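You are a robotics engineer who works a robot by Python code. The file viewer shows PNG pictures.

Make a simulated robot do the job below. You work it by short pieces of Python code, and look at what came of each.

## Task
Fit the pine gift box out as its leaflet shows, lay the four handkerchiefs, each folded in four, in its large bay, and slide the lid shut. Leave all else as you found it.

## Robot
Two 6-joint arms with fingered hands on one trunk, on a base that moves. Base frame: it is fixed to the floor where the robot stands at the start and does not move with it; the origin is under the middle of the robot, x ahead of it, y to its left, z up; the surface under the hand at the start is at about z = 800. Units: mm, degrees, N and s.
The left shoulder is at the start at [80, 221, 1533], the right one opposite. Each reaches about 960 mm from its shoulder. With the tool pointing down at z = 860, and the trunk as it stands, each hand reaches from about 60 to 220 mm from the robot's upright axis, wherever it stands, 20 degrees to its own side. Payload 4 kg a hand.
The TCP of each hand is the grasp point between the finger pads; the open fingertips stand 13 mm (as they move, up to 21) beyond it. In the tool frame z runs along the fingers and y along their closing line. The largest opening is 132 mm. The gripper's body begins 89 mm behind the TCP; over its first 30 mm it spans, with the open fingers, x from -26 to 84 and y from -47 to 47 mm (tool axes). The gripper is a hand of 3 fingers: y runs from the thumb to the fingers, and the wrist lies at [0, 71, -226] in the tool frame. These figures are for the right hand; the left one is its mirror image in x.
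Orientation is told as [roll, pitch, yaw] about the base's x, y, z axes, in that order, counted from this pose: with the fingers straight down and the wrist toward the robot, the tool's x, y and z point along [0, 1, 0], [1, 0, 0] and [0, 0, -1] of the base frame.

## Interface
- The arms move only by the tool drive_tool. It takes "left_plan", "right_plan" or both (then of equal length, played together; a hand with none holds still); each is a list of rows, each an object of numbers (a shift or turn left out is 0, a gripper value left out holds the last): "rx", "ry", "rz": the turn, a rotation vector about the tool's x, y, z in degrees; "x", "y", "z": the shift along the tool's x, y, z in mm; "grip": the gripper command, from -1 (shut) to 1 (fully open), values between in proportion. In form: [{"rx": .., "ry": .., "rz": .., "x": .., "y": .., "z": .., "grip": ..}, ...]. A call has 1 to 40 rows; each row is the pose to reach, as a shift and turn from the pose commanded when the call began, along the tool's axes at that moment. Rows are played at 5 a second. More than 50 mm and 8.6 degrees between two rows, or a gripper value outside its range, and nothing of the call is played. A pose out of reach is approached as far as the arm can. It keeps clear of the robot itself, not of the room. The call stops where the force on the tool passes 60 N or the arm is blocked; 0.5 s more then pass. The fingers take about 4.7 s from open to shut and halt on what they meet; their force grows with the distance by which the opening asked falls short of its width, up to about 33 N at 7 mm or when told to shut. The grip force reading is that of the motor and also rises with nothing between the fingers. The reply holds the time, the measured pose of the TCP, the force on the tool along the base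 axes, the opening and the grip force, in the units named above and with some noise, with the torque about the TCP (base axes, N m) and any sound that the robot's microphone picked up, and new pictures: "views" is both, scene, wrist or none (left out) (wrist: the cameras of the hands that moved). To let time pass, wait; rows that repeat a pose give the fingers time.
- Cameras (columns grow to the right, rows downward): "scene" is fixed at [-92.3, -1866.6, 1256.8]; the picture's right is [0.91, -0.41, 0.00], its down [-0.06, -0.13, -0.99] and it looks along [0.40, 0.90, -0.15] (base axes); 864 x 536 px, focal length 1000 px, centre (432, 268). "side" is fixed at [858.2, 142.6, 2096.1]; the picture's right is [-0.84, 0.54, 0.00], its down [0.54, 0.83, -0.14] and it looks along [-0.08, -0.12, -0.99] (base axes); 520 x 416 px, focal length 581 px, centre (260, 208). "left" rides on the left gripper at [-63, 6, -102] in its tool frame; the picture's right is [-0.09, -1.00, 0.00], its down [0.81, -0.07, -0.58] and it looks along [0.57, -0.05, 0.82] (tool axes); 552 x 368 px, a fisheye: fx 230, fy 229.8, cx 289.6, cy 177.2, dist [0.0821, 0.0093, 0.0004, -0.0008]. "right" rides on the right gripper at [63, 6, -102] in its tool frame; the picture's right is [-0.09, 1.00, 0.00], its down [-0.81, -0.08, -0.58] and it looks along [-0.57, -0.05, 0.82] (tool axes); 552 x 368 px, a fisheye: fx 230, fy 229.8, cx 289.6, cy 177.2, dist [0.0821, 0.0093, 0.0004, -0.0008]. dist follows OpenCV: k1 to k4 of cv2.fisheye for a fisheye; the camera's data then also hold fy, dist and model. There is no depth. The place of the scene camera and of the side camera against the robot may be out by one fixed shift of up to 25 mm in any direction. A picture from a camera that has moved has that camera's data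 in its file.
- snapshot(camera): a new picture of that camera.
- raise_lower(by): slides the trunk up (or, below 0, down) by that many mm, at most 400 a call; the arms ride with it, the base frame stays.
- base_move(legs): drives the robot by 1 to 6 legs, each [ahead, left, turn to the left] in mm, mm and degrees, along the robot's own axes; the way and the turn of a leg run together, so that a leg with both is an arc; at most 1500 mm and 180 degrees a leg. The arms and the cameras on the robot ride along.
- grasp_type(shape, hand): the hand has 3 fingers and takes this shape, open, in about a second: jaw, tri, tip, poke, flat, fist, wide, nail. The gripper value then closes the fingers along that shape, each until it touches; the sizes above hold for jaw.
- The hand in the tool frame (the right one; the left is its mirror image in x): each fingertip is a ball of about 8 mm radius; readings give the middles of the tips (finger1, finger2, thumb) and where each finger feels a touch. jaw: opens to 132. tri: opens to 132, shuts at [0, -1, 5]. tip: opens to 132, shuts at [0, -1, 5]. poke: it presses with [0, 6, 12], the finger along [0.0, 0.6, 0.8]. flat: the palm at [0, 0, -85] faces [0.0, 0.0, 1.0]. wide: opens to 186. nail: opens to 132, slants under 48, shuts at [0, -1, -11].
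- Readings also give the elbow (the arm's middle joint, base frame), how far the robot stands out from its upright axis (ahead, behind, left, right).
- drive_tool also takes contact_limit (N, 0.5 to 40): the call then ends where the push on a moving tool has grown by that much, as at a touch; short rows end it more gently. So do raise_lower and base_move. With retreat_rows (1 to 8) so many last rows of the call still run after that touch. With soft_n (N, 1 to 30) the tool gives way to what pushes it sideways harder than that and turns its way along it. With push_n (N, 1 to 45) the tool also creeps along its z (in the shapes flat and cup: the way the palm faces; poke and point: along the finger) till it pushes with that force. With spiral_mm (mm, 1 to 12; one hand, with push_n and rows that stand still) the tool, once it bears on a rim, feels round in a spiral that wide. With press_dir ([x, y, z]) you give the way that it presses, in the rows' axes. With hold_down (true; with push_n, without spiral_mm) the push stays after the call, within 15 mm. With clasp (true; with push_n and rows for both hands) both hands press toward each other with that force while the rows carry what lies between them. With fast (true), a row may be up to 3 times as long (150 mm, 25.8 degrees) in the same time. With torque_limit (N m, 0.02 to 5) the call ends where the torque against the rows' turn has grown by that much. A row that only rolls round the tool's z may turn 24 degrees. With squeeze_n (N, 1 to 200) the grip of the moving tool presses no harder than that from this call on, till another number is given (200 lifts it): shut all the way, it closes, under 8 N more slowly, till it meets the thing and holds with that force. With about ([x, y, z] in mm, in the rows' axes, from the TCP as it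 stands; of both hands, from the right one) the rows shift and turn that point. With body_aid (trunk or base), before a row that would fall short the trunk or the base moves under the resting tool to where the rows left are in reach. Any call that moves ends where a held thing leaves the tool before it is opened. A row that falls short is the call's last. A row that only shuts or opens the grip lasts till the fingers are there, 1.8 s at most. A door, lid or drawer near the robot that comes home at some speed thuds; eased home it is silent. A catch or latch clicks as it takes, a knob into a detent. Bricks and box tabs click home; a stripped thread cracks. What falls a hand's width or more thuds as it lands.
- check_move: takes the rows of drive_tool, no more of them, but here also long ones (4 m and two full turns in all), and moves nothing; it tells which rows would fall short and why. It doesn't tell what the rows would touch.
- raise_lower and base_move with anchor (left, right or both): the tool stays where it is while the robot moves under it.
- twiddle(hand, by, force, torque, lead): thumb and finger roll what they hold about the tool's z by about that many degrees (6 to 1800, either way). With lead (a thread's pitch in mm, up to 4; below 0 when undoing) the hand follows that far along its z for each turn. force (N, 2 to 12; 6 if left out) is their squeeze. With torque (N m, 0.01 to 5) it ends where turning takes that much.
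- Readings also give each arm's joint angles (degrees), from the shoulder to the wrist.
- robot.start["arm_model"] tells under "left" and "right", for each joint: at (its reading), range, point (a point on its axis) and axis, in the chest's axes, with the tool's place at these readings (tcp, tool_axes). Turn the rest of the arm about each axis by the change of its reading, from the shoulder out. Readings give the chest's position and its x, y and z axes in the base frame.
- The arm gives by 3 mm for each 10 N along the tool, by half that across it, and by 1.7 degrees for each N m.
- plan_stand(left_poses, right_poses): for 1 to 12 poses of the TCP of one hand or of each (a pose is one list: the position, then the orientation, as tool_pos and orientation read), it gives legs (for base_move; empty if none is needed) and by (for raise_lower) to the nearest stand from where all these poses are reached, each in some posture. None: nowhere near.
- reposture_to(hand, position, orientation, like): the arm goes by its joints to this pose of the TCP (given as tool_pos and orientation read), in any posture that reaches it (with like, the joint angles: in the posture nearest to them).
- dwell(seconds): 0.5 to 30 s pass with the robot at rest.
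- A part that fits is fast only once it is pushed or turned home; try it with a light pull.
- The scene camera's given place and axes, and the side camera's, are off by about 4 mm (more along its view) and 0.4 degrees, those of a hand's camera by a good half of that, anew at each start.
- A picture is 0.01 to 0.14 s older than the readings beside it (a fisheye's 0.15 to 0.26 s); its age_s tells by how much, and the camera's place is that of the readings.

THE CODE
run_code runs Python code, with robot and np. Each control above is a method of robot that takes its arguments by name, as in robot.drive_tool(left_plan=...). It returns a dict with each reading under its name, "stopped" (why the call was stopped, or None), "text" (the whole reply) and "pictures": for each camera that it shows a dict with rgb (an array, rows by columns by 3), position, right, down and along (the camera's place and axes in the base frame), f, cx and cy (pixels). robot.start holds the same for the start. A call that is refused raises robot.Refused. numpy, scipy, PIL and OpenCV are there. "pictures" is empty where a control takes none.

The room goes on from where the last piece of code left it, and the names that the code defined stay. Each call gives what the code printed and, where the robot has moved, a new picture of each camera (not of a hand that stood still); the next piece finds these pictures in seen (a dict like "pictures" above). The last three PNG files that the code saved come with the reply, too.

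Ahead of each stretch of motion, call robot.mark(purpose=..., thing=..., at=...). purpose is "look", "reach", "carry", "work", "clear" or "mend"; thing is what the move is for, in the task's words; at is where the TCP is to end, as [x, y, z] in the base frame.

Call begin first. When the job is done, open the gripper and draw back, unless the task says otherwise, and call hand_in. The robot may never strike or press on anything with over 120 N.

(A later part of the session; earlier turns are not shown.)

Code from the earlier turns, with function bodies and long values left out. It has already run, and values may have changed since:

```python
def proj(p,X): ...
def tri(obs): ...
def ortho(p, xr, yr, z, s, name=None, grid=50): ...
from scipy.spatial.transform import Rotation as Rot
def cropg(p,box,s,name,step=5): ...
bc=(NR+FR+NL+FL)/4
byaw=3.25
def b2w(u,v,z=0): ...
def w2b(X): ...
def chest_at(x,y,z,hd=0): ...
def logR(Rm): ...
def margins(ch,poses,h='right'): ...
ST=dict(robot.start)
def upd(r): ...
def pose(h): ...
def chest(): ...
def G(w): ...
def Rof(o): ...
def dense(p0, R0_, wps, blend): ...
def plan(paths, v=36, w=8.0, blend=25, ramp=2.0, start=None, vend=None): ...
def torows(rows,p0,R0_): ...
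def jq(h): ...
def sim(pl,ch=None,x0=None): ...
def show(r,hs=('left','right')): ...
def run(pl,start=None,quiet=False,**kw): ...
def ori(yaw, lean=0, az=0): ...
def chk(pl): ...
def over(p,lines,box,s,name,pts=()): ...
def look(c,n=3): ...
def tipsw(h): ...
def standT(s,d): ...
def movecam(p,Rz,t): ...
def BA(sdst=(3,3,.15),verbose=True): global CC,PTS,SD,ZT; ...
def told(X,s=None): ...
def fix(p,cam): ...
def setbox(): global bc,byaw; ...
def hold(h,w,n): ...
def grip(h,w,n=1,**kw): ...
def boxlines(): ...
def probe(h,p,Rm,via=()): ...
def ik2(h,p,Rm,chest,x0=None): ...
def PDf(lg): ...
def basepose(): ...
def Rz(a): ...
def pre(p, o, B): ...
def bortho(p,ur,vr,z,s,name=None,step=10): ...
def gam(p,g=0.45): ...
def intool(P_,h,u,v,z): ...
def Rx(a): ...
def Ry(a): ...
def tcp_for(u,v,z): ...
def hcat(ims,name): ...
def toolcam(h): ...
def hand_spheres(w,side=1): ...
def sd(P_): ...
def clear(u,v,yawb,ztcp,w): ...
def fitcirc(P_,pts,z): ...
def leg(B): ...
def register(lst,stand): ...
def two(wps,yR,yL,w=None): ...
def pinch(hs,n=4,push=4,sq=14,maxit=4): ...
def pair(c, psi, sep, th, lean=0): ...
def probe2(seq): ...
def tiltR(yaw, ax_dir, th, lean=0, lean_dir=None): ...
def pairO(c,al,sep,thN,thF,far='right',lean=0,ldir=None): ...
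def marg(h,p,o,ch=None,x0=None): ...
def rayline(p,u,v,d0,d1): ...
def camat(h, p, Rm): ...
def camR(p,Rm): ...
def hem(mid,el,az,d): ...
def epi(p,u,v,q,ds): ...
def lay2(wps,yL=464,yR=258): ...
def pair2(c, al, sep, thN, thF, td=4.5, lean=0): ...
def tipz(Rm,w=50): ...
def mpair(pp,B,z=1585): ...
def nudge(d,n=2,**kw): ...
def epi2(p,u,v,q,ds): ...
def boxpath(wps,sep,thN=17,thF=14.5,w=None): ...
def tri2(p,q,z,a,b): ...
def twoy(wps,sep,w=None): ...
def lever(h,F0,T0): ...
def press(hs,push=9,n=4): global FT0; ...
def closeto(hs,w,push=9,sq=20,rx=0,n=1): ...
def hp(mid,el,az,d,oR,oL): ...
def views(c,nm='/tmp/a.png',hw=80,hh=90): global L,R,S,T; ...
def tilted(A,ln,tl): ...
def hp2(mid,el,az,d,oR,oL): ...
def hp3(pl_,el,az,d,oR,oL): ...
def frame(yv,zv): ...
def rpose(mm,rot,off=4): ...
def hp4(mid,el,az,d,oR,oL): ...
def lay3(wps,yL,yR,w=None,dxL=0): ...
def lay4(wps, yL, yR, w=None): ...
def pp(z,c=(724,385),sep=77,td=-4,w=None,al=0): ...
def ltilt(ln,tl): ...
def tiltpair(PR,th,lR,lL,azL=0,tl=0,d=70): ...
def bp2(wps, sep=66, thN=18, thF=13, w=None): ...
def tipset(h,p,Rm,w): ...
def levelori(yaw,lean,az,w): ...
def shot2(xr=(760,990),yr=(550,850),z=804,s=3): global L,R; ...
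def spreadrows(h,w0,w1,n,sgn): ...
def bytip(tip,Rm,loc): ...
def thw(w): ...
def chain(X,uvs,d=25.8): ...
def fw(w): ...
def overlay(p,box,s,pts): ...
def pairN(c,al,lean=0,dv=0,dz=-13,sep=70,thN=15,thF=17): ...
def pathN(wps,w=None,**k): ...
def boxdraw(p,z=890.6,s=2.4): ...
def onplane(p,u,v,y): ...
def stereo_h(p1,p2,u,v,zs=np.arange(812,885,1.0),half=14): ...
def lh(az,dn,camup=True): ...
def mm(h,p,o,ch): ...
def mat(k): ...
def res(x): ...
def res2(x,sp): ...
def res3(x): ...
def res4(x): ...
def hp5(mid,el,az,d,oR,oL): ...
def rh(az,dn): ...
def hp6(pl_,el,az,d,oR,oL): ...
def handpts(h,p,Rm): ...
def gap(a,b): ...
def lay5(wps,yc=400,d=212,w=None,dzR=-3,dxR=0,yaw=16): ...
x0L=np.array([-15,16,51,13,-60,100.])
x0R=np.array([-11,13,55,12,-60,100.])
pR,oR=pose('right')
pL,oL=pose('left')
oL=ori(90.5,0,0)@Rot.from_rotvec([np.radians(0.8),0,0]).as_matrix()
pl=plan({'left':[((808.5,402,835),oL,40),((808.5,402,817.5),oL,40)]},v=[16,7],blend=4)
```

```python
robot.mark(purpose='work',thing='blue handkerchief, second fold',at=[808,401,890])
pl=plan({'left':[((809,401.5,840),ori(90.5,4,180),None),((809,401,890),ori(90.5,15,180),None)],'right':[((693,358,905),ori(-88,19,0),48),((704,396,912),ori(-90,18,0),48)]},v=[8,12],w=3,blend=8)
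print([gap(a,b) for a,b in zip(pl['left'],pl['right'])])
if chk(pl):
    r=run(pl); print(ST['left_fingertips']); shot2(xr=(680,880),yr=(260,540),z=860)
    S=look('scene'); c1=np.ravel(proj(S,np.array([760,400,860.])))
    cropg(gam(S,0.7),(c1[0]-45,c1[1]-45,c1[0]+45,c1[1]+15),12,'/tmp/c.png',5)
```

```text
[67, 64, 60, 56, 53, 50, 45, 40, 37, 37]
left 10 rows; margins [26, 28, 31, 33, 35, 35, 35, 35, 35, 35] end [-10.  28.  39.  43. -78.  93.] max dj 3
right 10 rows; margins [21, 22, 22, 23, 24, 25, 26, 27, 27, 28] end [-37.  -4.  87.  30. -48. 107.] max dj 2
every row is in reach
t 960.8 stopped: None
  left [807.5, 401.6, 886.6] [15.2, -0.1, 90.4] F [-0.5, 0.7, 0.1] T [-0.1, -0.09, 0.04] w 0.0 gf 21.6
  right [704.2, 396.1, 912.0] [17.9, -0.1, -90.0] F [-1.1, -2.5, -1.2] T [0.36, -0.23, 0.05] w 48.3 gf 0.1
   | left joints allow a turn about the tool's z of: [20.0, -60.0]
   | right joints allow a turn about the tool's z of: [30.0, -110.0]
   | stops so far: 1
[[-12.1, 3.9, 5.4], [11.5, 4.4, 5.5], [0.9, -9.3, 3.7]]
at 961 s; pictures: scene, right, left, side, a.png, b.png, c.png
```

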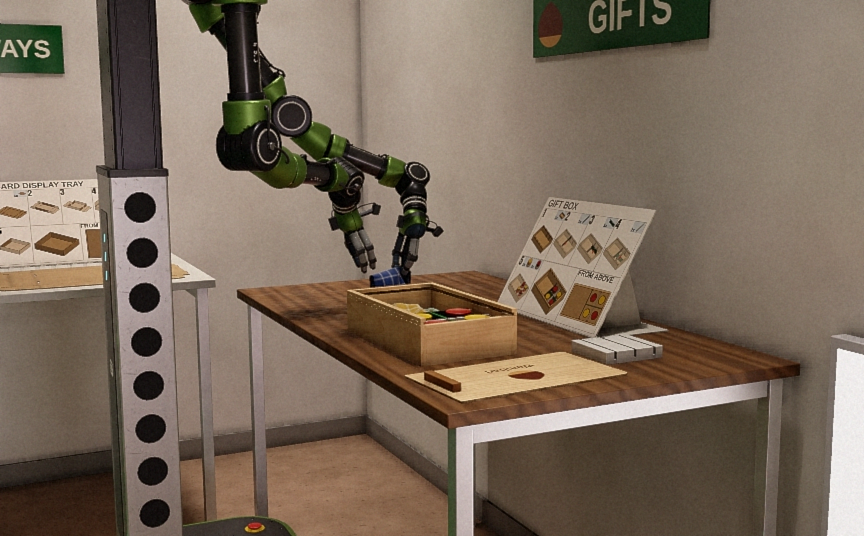

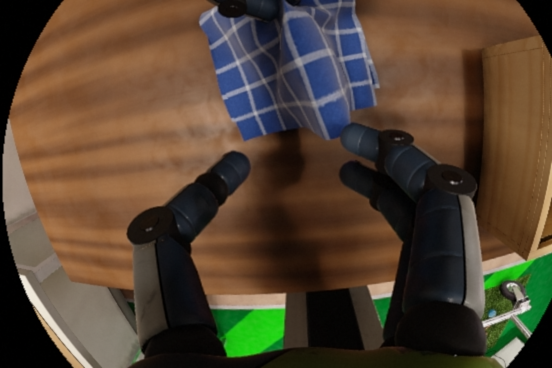

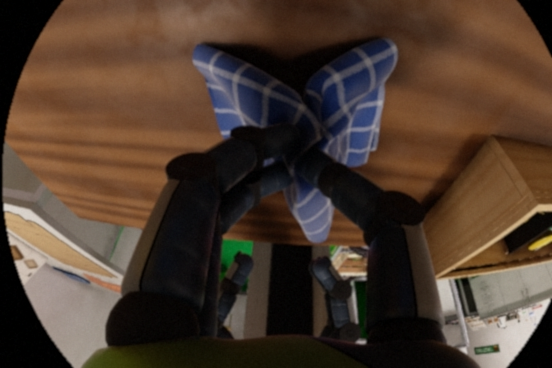

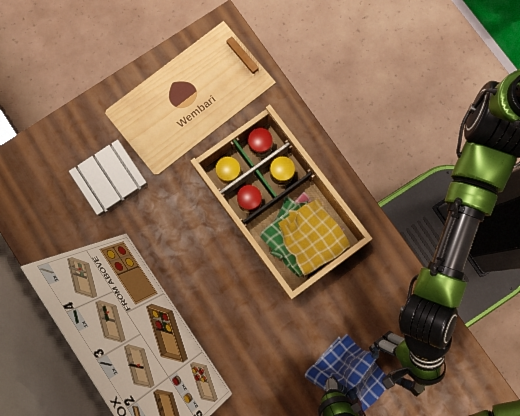

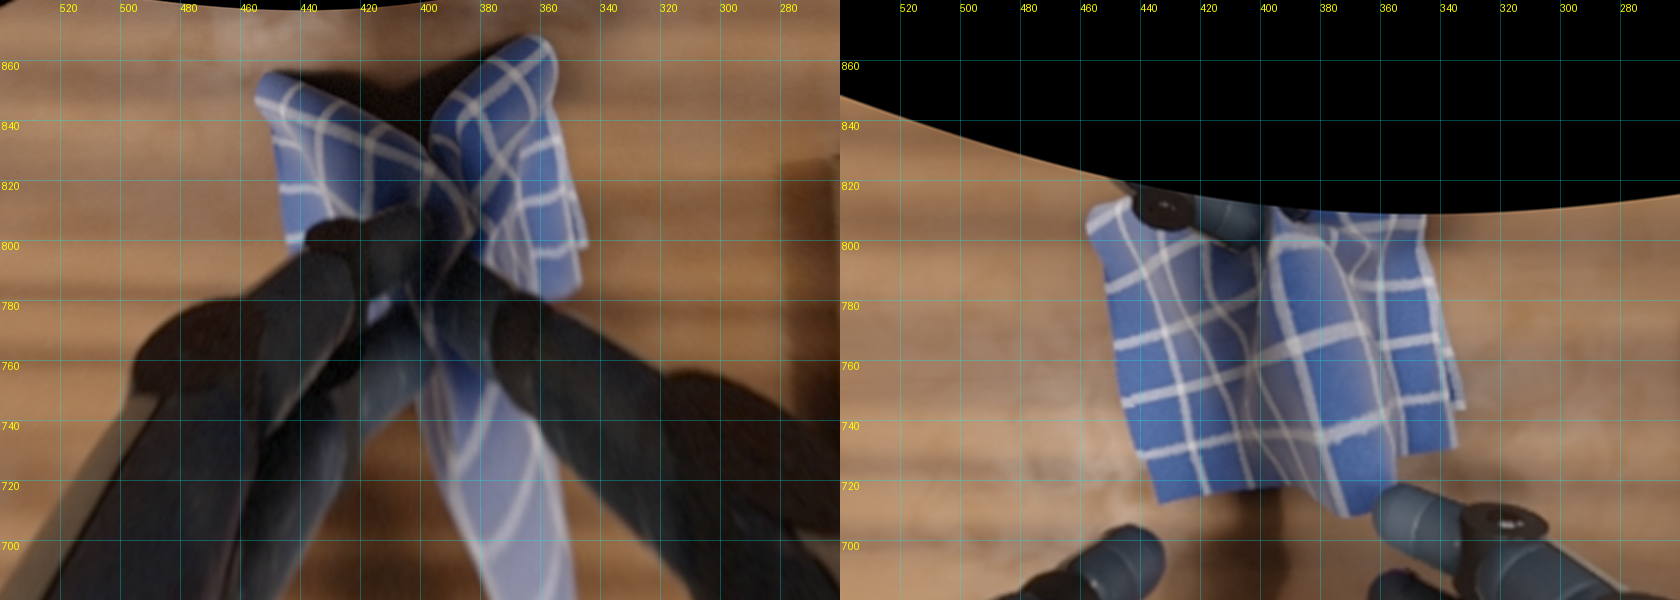

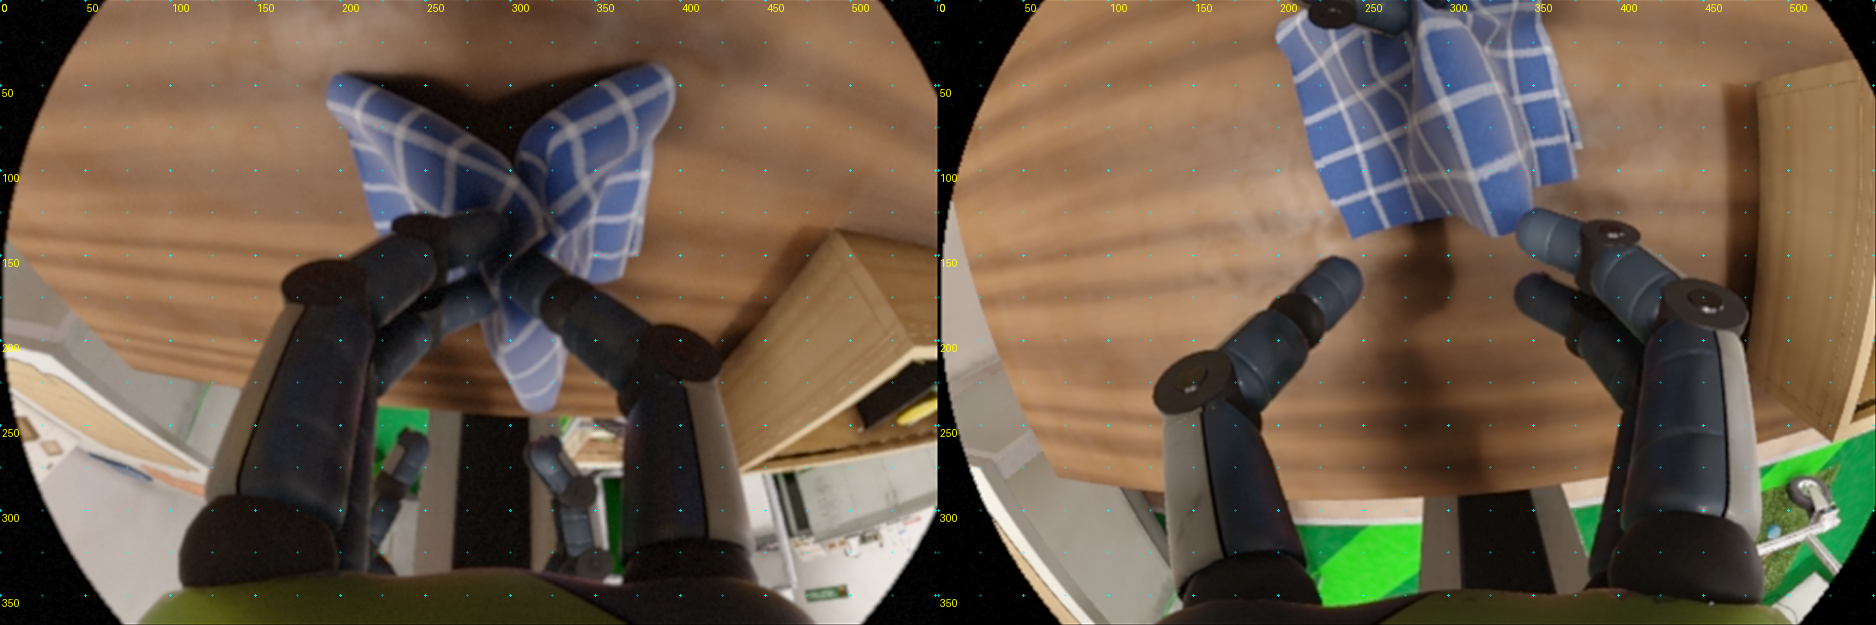

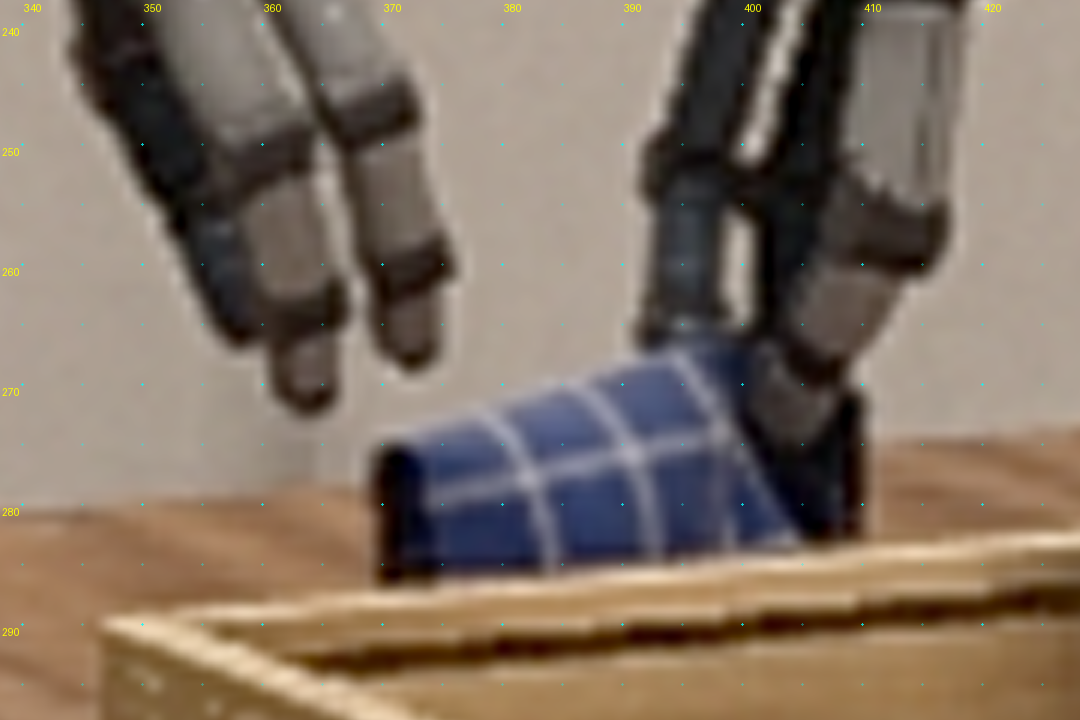

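```python
L=look('left',5);R=look('right',5);S=look('scene',5);T=look('side',4)
print(tri([(R,331,139),(S,371,274.5),(L,317,241)]))
print(tri([(R,325,102),(S,378.5,272)]),tri([(R,310,57),(S,385.5,269.5)]),tri([(R,292,14),(S,394,267)]))
hcat([cropg(gam(R,0.55),(240,0,390,160),6,None,5),cropg(gam(T,0.6),(300,330,400,416),9,None,5)],'/tmp/a.png')
```

```text
(array([714.91, 370.56, 888.24]), [array([ 4.2, -4.9]), array([-1.1,  0. ]), array([-2.2,  0.1])])
(array([736.57, 375.38, 892.08]), [array([ 1.1, -3.5]), array([-0.9,  0.1])]) (array([760.12, 383.05, 895.75]), [array([-0. ,  0.1]), array([ 0., -0.])]) (array([784.85, 390.63, 899.06]), [array([ 0.2, -0.9]), array([-0.2,  0.1])])
at 961 s; pictures: a.png
```

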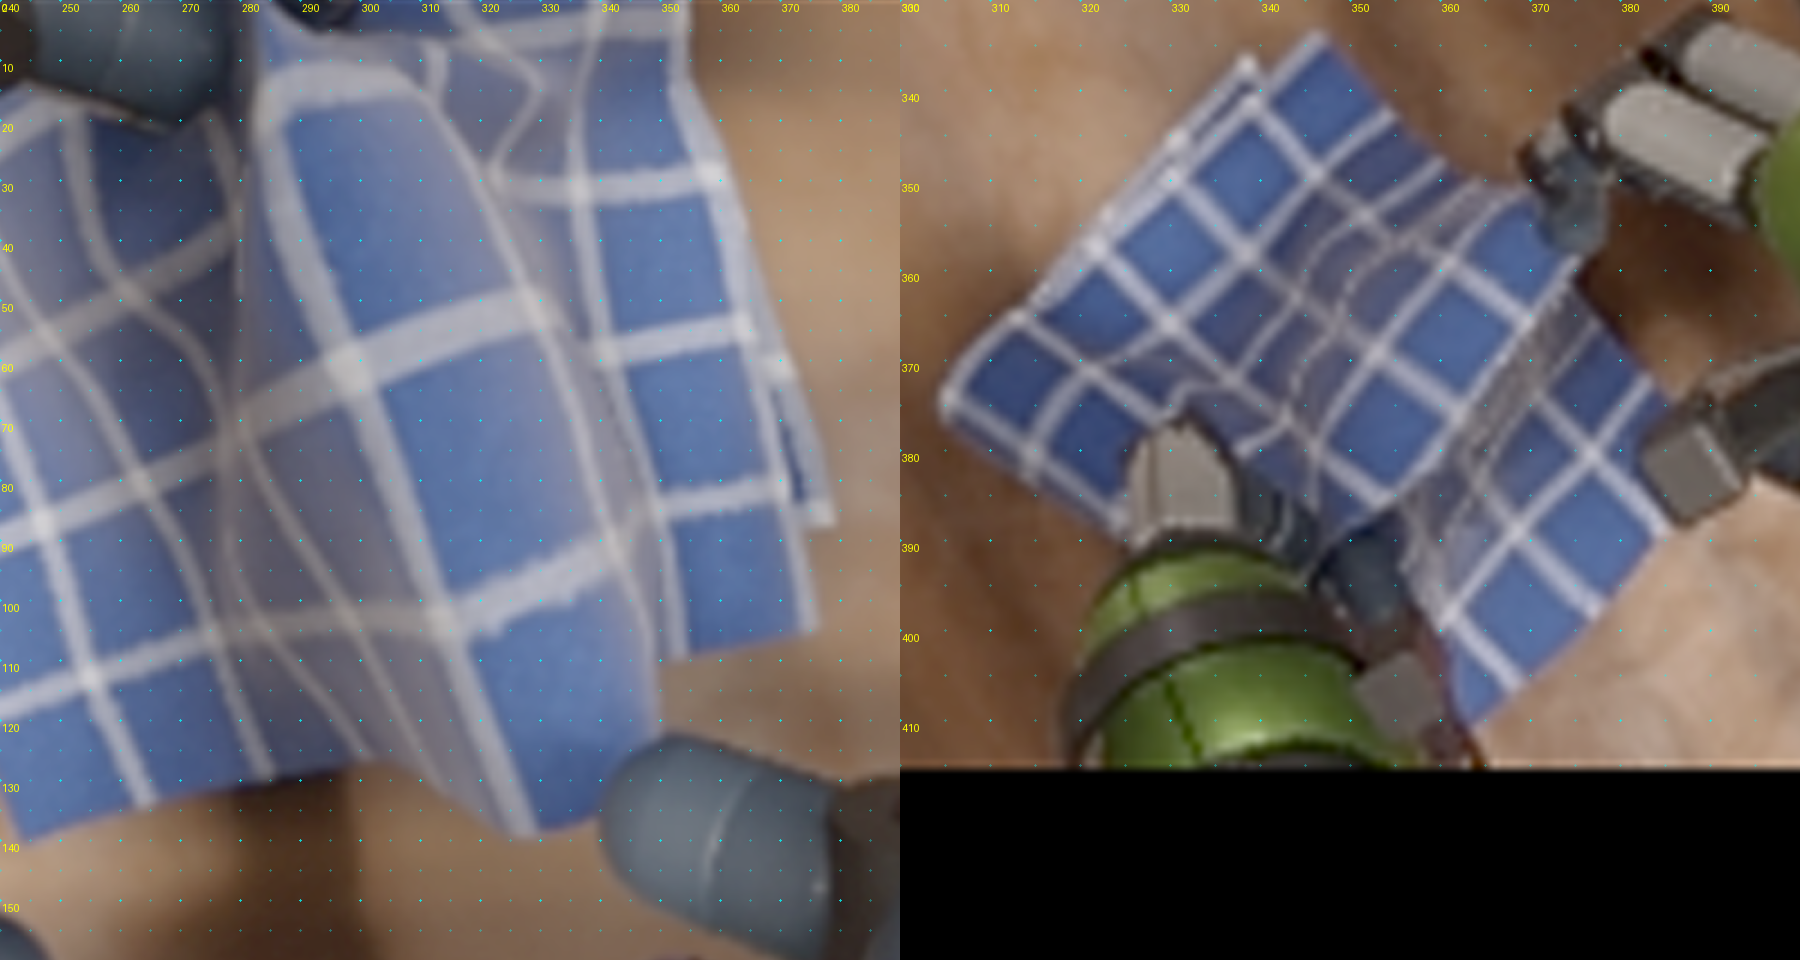

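```python
oR=ori(-80,19,8); pR=np.array([742,381,874.])
robot.mark(purpose='reach',thing='blue handkerchief, ridge of the fold',at=[742,381,874])
pl=plan({'right':[((728,379,908),oR,48),(pR,oR,48)]},v=[14,10],w=4,blend=10)
pL,oL=pose('left'); print([gap((pL,oL),b) for b in pl['right']])
if chk(pl):
    r=run(pl); print([t.round(1) for t in tipsw('right')])
    L=look('left');R=look('right');S=look('scene')
    hcat([cropg(gam(R,0.55),(180,0,420,260),3.6,None,10),cropg(gam(S,0.7),(c1[0]-45,c1[1]-85,c1[0]+45,c1[1]+15),9.3,None,5)],'/tmp/c.png')
```

```text
[35, 30, 24, 17, 10, 4, -2, -5, -6]
right 9 rows; margins [28, 28, 29, 30, 31, 32, 32, 33, 33] end [-30.   1.  74.  41. -52.  83.] max dj 6
every row is in reach
t 963.3 stopped: None
  right [741.2, 380.9, 874.2] [18.9, -0.6, -80.2] F [-0.9, -1.7, -0.5] T [0.22, -0.15, 0.03] w 48.3 gf 0.0
   | right joints allow a turn about the tool's z of: [40.0, -290.0]
   | stops so far: 1
[array([759.5, 351.9, 873.8]), array([737.9, 347.8, 865.3]), array([736.7, 413.3, 870.2])]
at 964 s; pictures: scene, right, side, c.png
```

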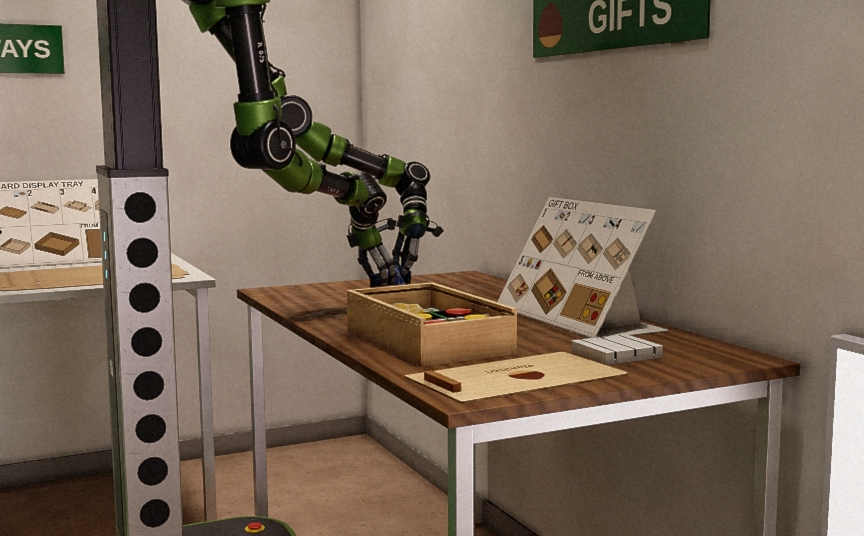

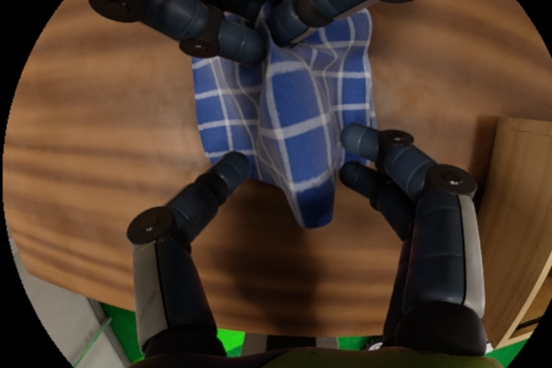

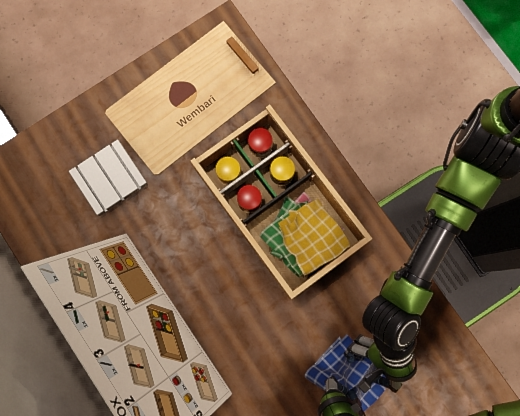

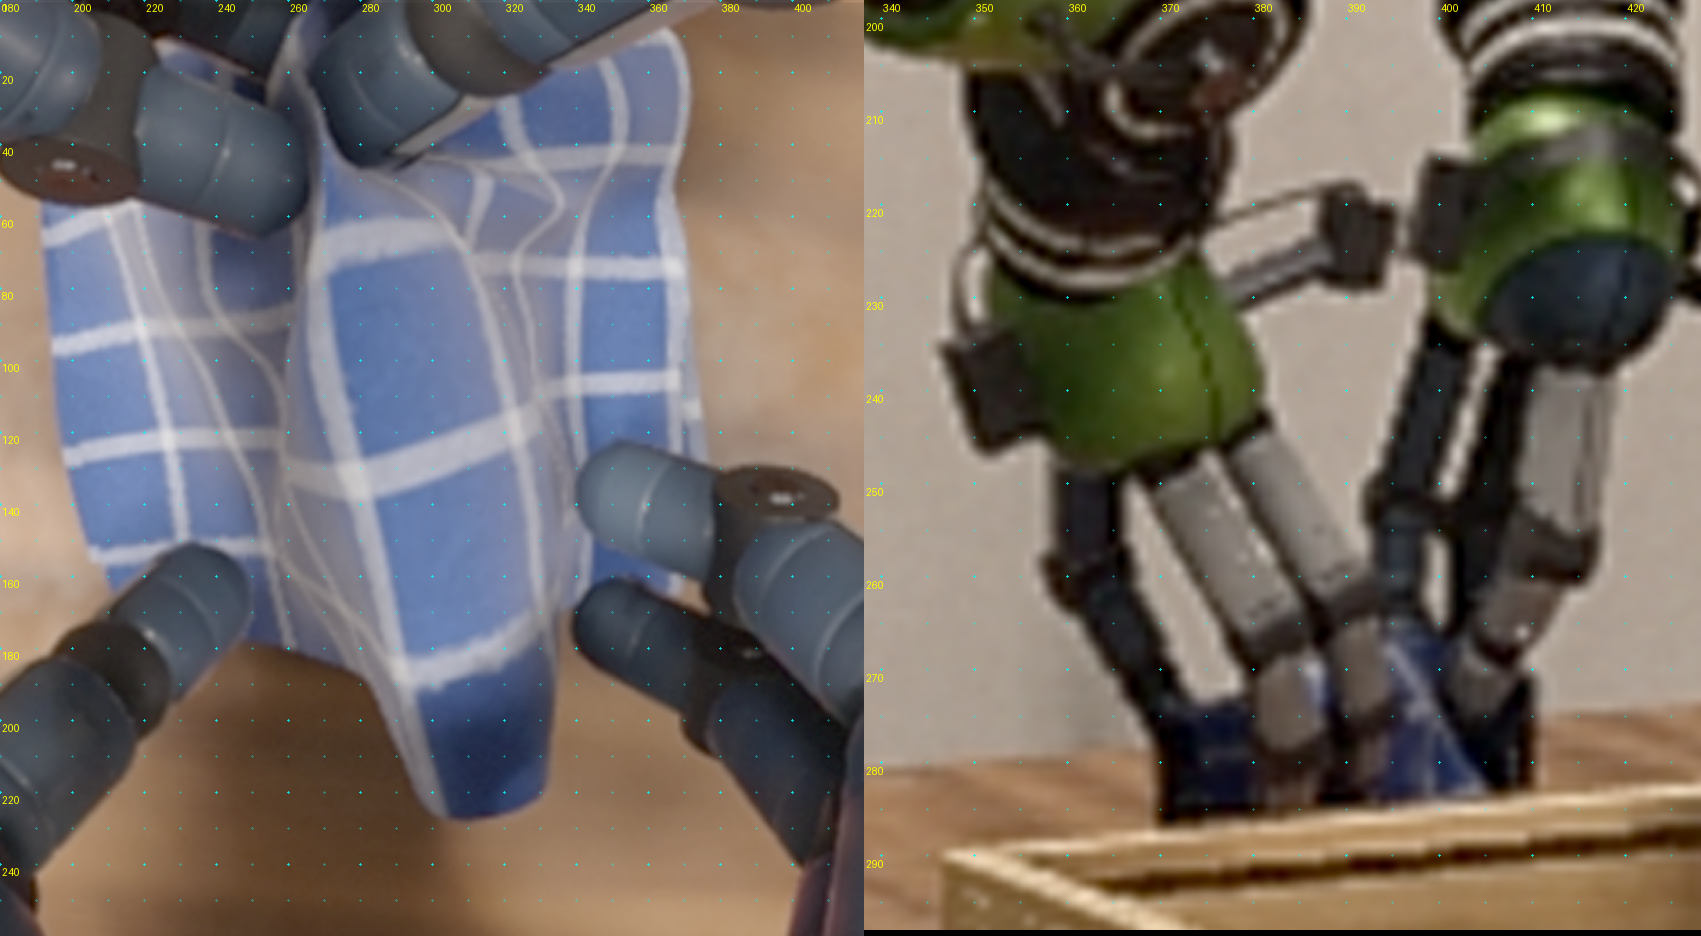

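```python
robot.mark(purpose='work',thing='blue handkerchief, second fold',at=[741,381,874])
r=upd(robot.drive_tool(right_plan=[{'grip':-1}]*2,squeeze_n=22)); show(r)
if ST['right_finger_force']<8: r=upd(robot.dwell(seconds=0.6)); show(r)
print(ST['left_fingertips'],ST['right_fingertips'])
L=look('left');R=look('right')
hcat([cropg(gam(L,0.55),(170,20,430,280),3.5,None,20),cropg(gam(R,0.55),(170,0,430,260),3.5,None,20)],'/tmp/b.png')
pR,oR=pose('right'); pL,oL=pose('left'); print(pL-pR,np.linalg.norm(pL-pR))
```

```text
t 967.6 stopped: None
  left [807.2, 401.5, 886.6] [15.3, -0.1, 90.4] F [-1.0, 0.7, 0.0] T [-0.11, -0.06, 0.03] w 0.0 gf 21.9
  right [741.6, 380.7, 874.1] [18.9, -0.6, -80.2] F [-0.2, -1.9, -0.2] T [0.23, -0.14, 0.03] w 0.0 gf 22.0
   | left_mean force: [-0.61, 0.72, 0.06]
   | right_mean force: [-0.88, -1.68, -0.32]
   | right joints allow a turn about the tool's z of: [40.0, -290.0]
   | stops so far: 1
[[-12.1, 3.9, 5.4], [11.5, 4.4, 5.5], [0.9, -9.3, 3.7]] [[11.7, 6.0, 5.5], [-12.1, 5.3, 5.8], [-0.2, -7.0, 5.0]]
[65.6 20.8 12.5] 69.94462095114966
at 968 s; pictures: scene, right, side, b.png
```

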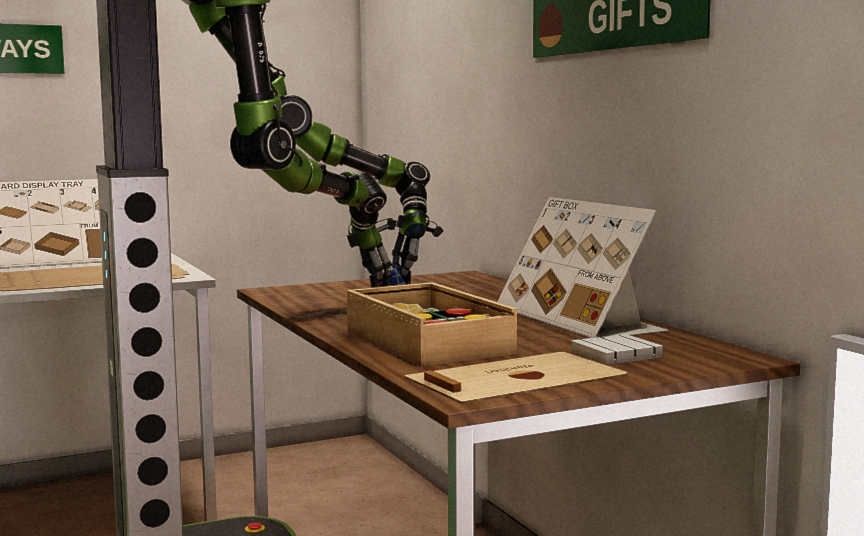

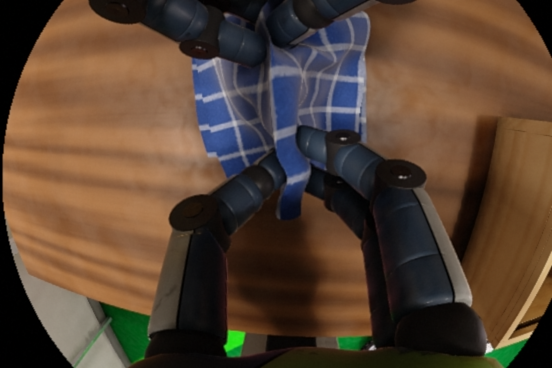

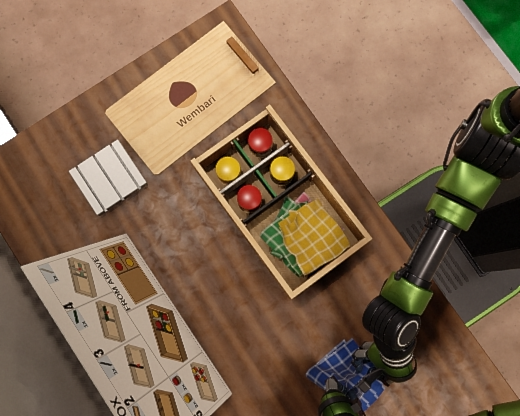

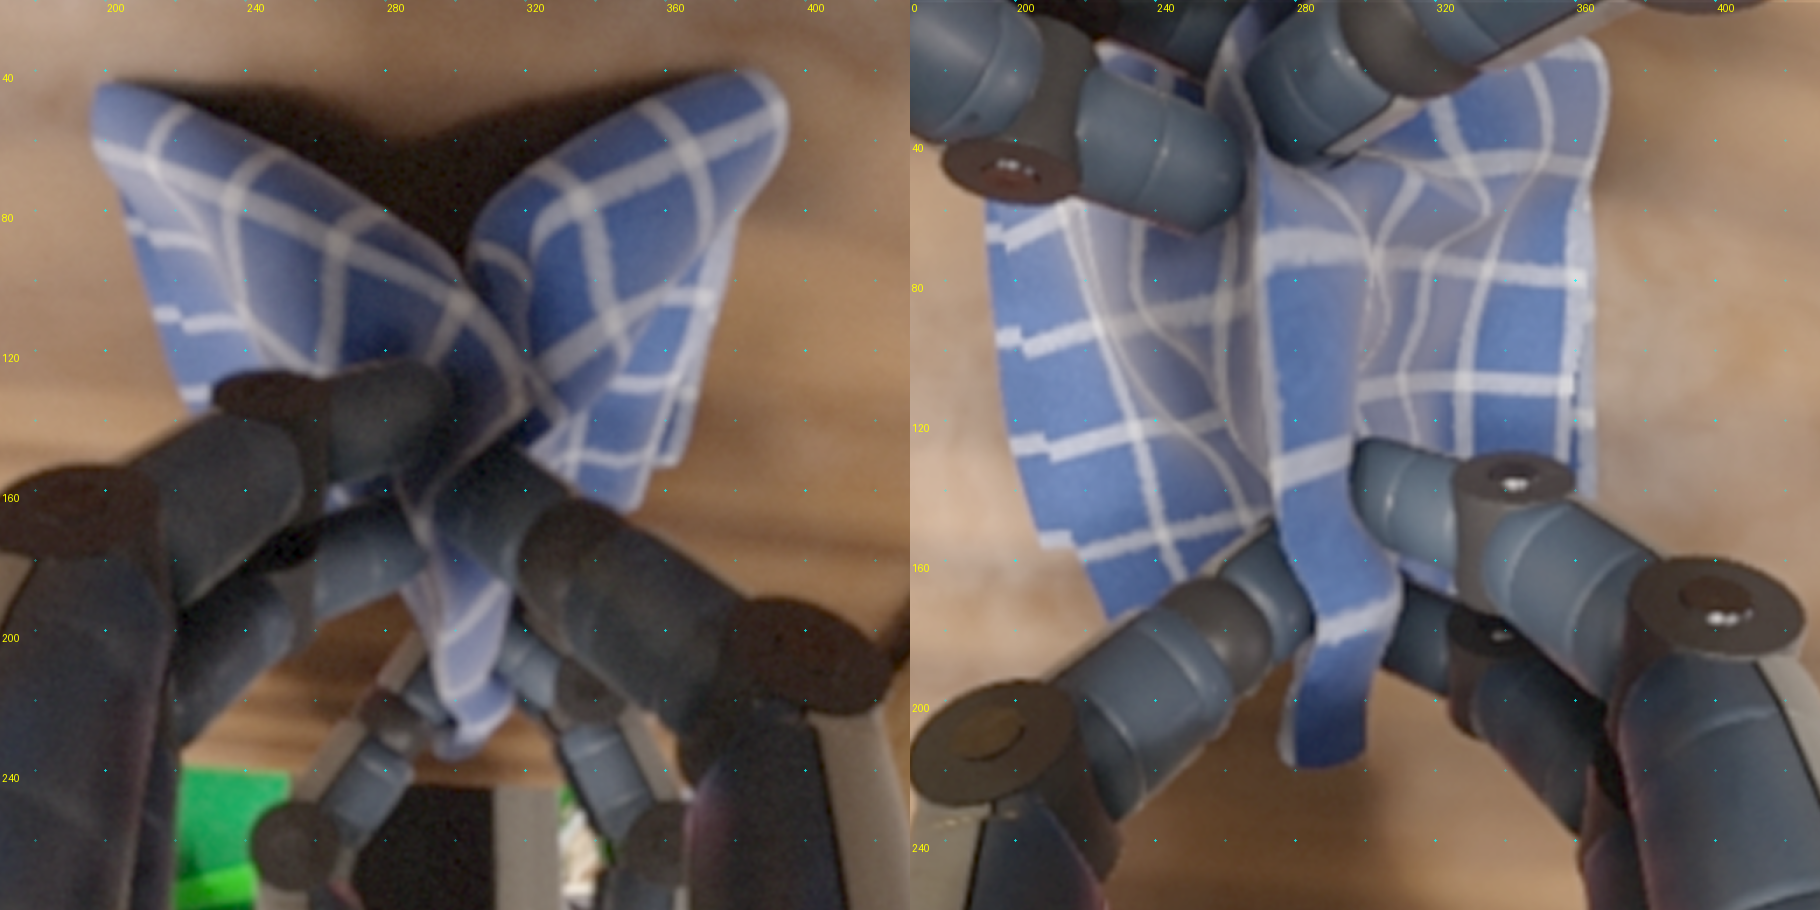

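```python
KW=dict(sep=67,thN=20,thF=18)
pl=plan(pathN([((774,388,975),3,0,9,10),((752,372,1030),byaw,0,3,8)],**KW),v=[16,24])
print([gap(a,b) for a,b in zip(pl['left'],pl['right'])])
robot.mark(purpose='carry',thing='blue handkerchief',at=[float(v) for v in b2w(-15,35,885)])
if chk(pl):
    r=run(pl); print(ST['left_fingertips'],ST['right_fingertips'])
    if min(ST[h+'_fingertips'][0][1]-ST[h+'_fingertips'][2][1] for h in ('left','right'))>9:
        r=upd(robot.base_move(legs=[leg((286,20,0))])); show(r); print(basepose(),ST['left_fingertips'],ST['right_fingertips'])
    views((pose('left')[0]+pose('right')[0])/2-[0,0,60])
```

```text
[-6, -5, -4, -3, -1, 0, 1, 1, 1, 1, 1]
right 11 rows; margins [33, 32, 31, 31, 30, 29, 29, 28, 26, 25, 25] end [-32.  -7. 109.  28. -68. 108.] max dj 5
left 11 rows; margins [35, 32, 30, 27, 25, 23, 21, 18, 16, 15, 14] end [-13.  19.  79.  44. -99. 119.] max dj 6
every row is in reach
t 970.4 stopped: None
  right [718.9, 370.1, 1029.6] [20.0, 0.0, -86.7] F [-0.5, -1.7, -0.7] T [0.18, -0.23, -0.02] w 0.0 gf 21.7
  left [785.2, 377.7, 1038.5] [17.6, 0.1, 92.9] F [-1.7, 1.3, 0.3] T [-0.14, -0.14, 0.06] w 0.0 gf 21.5
   | left joints allow a turn about the tool's z of: [30.0, -50.0]
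   | right joints allow a turn about the tool's z of: [40.0, -70.0]
   | stops so far: 1
[[-12.1, 3.9, 5.4], [11.5, 4.4, 5.5], [0.9, -9.3, 3.7]] [[11.7, 6.0, 5.5], [-12.1, 5.3, 5.8], [-0.2, -7.0, 5.0]]
t 973.2 stopped: None
  left [786.6, 64.0, 1038.7] [17.9, 0.4, 93.4] F [-1.2, 0.8, 0.1] T [-0.06, -0.1, 0.03] w 0.0 gf 22.2
  right [720.7, 56.9, 1029.8] [20.1, -0.1, -86.7] F [-1.0, -2.4, -0.6] T [0.28, -0.29, 0.01] w 0.0 gf 22.1
   | stops so far: 1
[286.2  21.8  -0.1] [[-12.1, 3.9, 5.4], [11.5, 4.4, 5.5], [0.9, -9.3, 3.7]] [[11.7, 6.0, 5.5], [-12.1, 5.3, 5.8], [-0.2, -7.0, 5.0]]
at 974 s; pictures: scene, right, left, side, a.png, b.png
```

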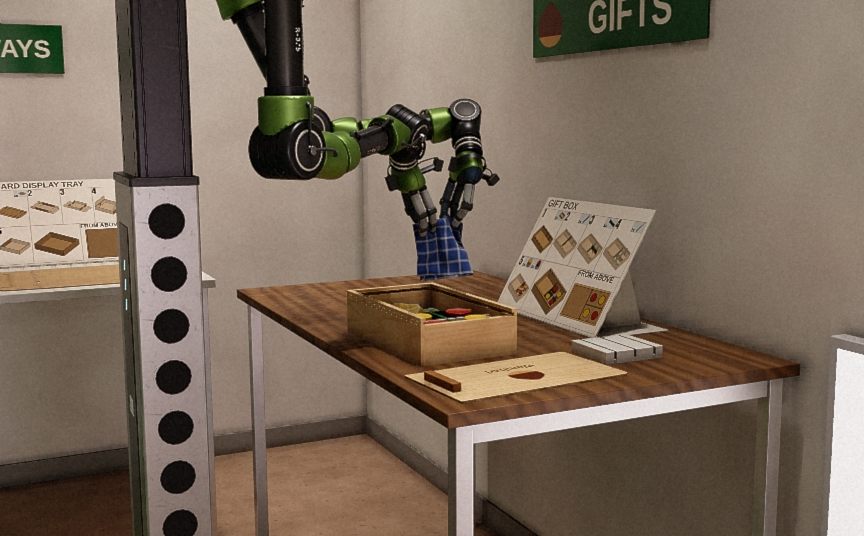

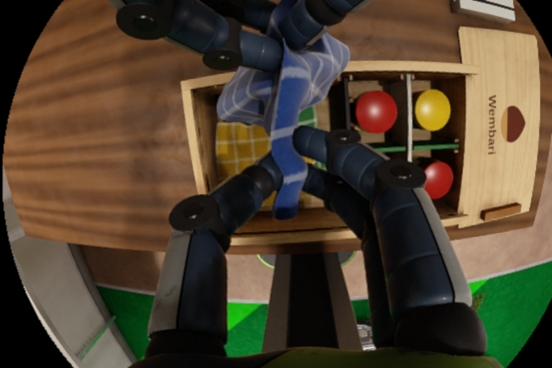

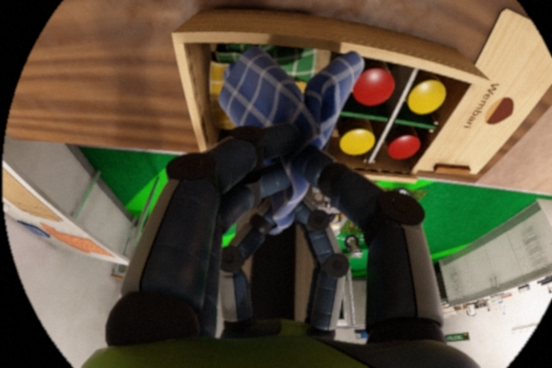

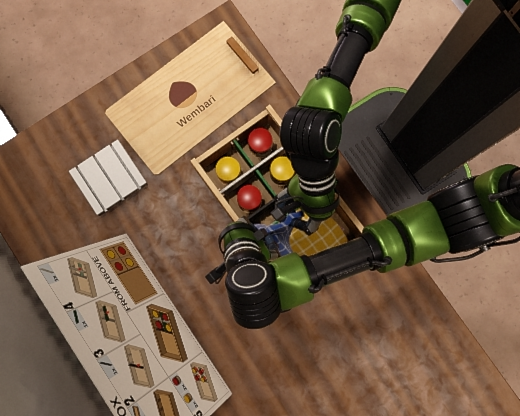

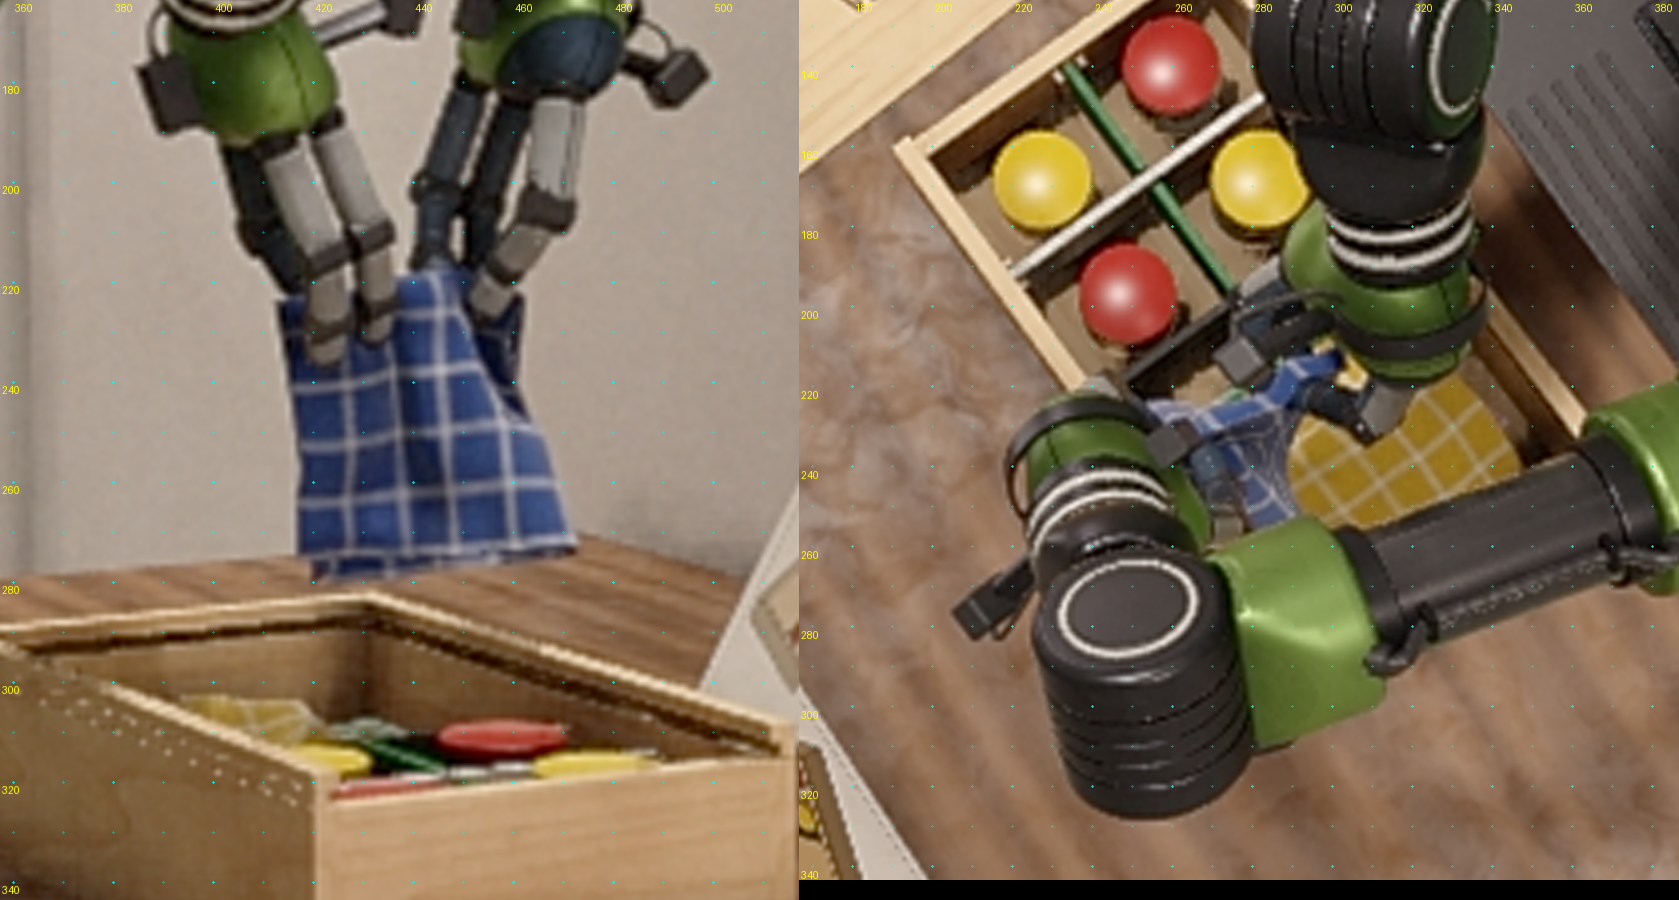

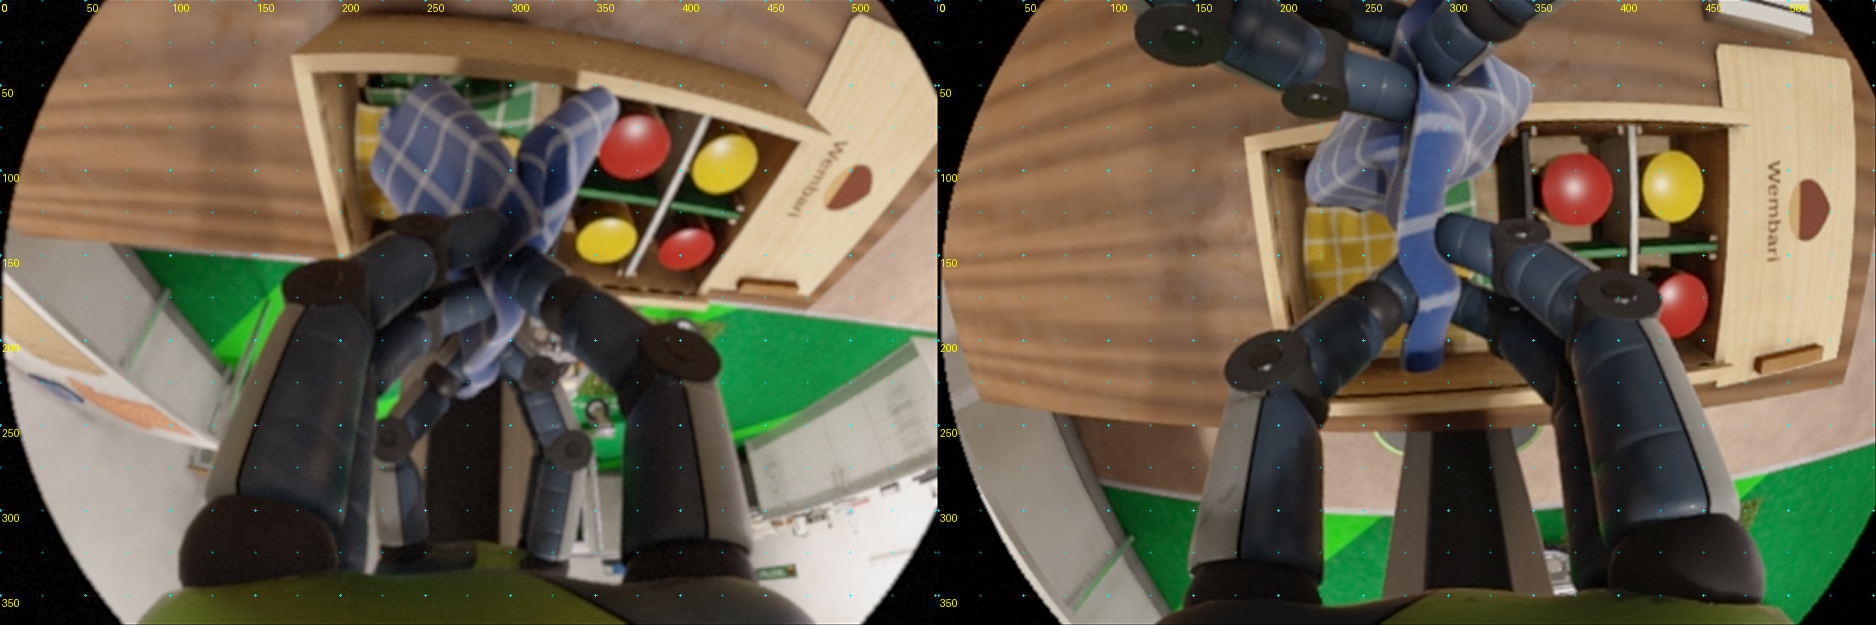

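```python
hcat([boxdraw(L,s=2.3),boxdraw(R,s=2.3)],'/tmp/a.png')
pr,pl_=pose('right')[0],pose('left')[0]; print(w2b(pr),w2b(pl_)) if False else None
def wb(p): 
    d=np.asarray(p[:2])-np.asarray(bc[:2]); a=np.radians(byaw); return np.round([d[0]*np.cos(a)+d[1]*np.sin(a),-d[0]*np.sin(a)+d[1]*np.cos(a),p[2]],1)
print(wb(pr),wb(pl_))
X1,e=tri([(S,473,272),(L,356,53),(R,326,35)]); print(wb(X1),e)
X2,e=tri([(L,256,46),(R,242,70)]); print(wb(X2),e,proj(S,X2))
X3,e=tri([(L,218,90),(R,216,113)]); print(wb(X3),e,proj(S,X3))
for uv,y in (((417,274),50),((420,279),55),((413,223),57),((461,222),62)): print(uv,wb(onplane(S,*uv,y)))
hcat([cropg(gam(L,0.55),(200,30,400,190),4.6,None,10),cropg(gam(R,0.55),(190,10,390,170),4.6,None,10)],'/tmp/b.png')
```

```text
[  22.9   58.3 1029.8] [  89.1   61.7 1038.7]
[116.   15.9 938.1] [array([-0.9, -1.1]), array([-4.7, -5.8]), array([6.3, 1.5])]
[ 98.5  97.8 916.3] [array([-5.7,  0.8]), array([ 5. , -1.2])] [446.76 276.48]
[ 58.1 129.3 927.6] [array([-1.2,  0.2]), array([ 1.2, -0.2])] [423.76 270.84]
(417, 274) [  3.6  52.5 935.2]
(420, 279) [ 12.8  57.  923.2]
(413, 223) [  -1.1   59.8 1042.5]
(461, 222) [ 112.6   58.4 1038.8]
at 974 s; pictures: a.png, b.png
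```

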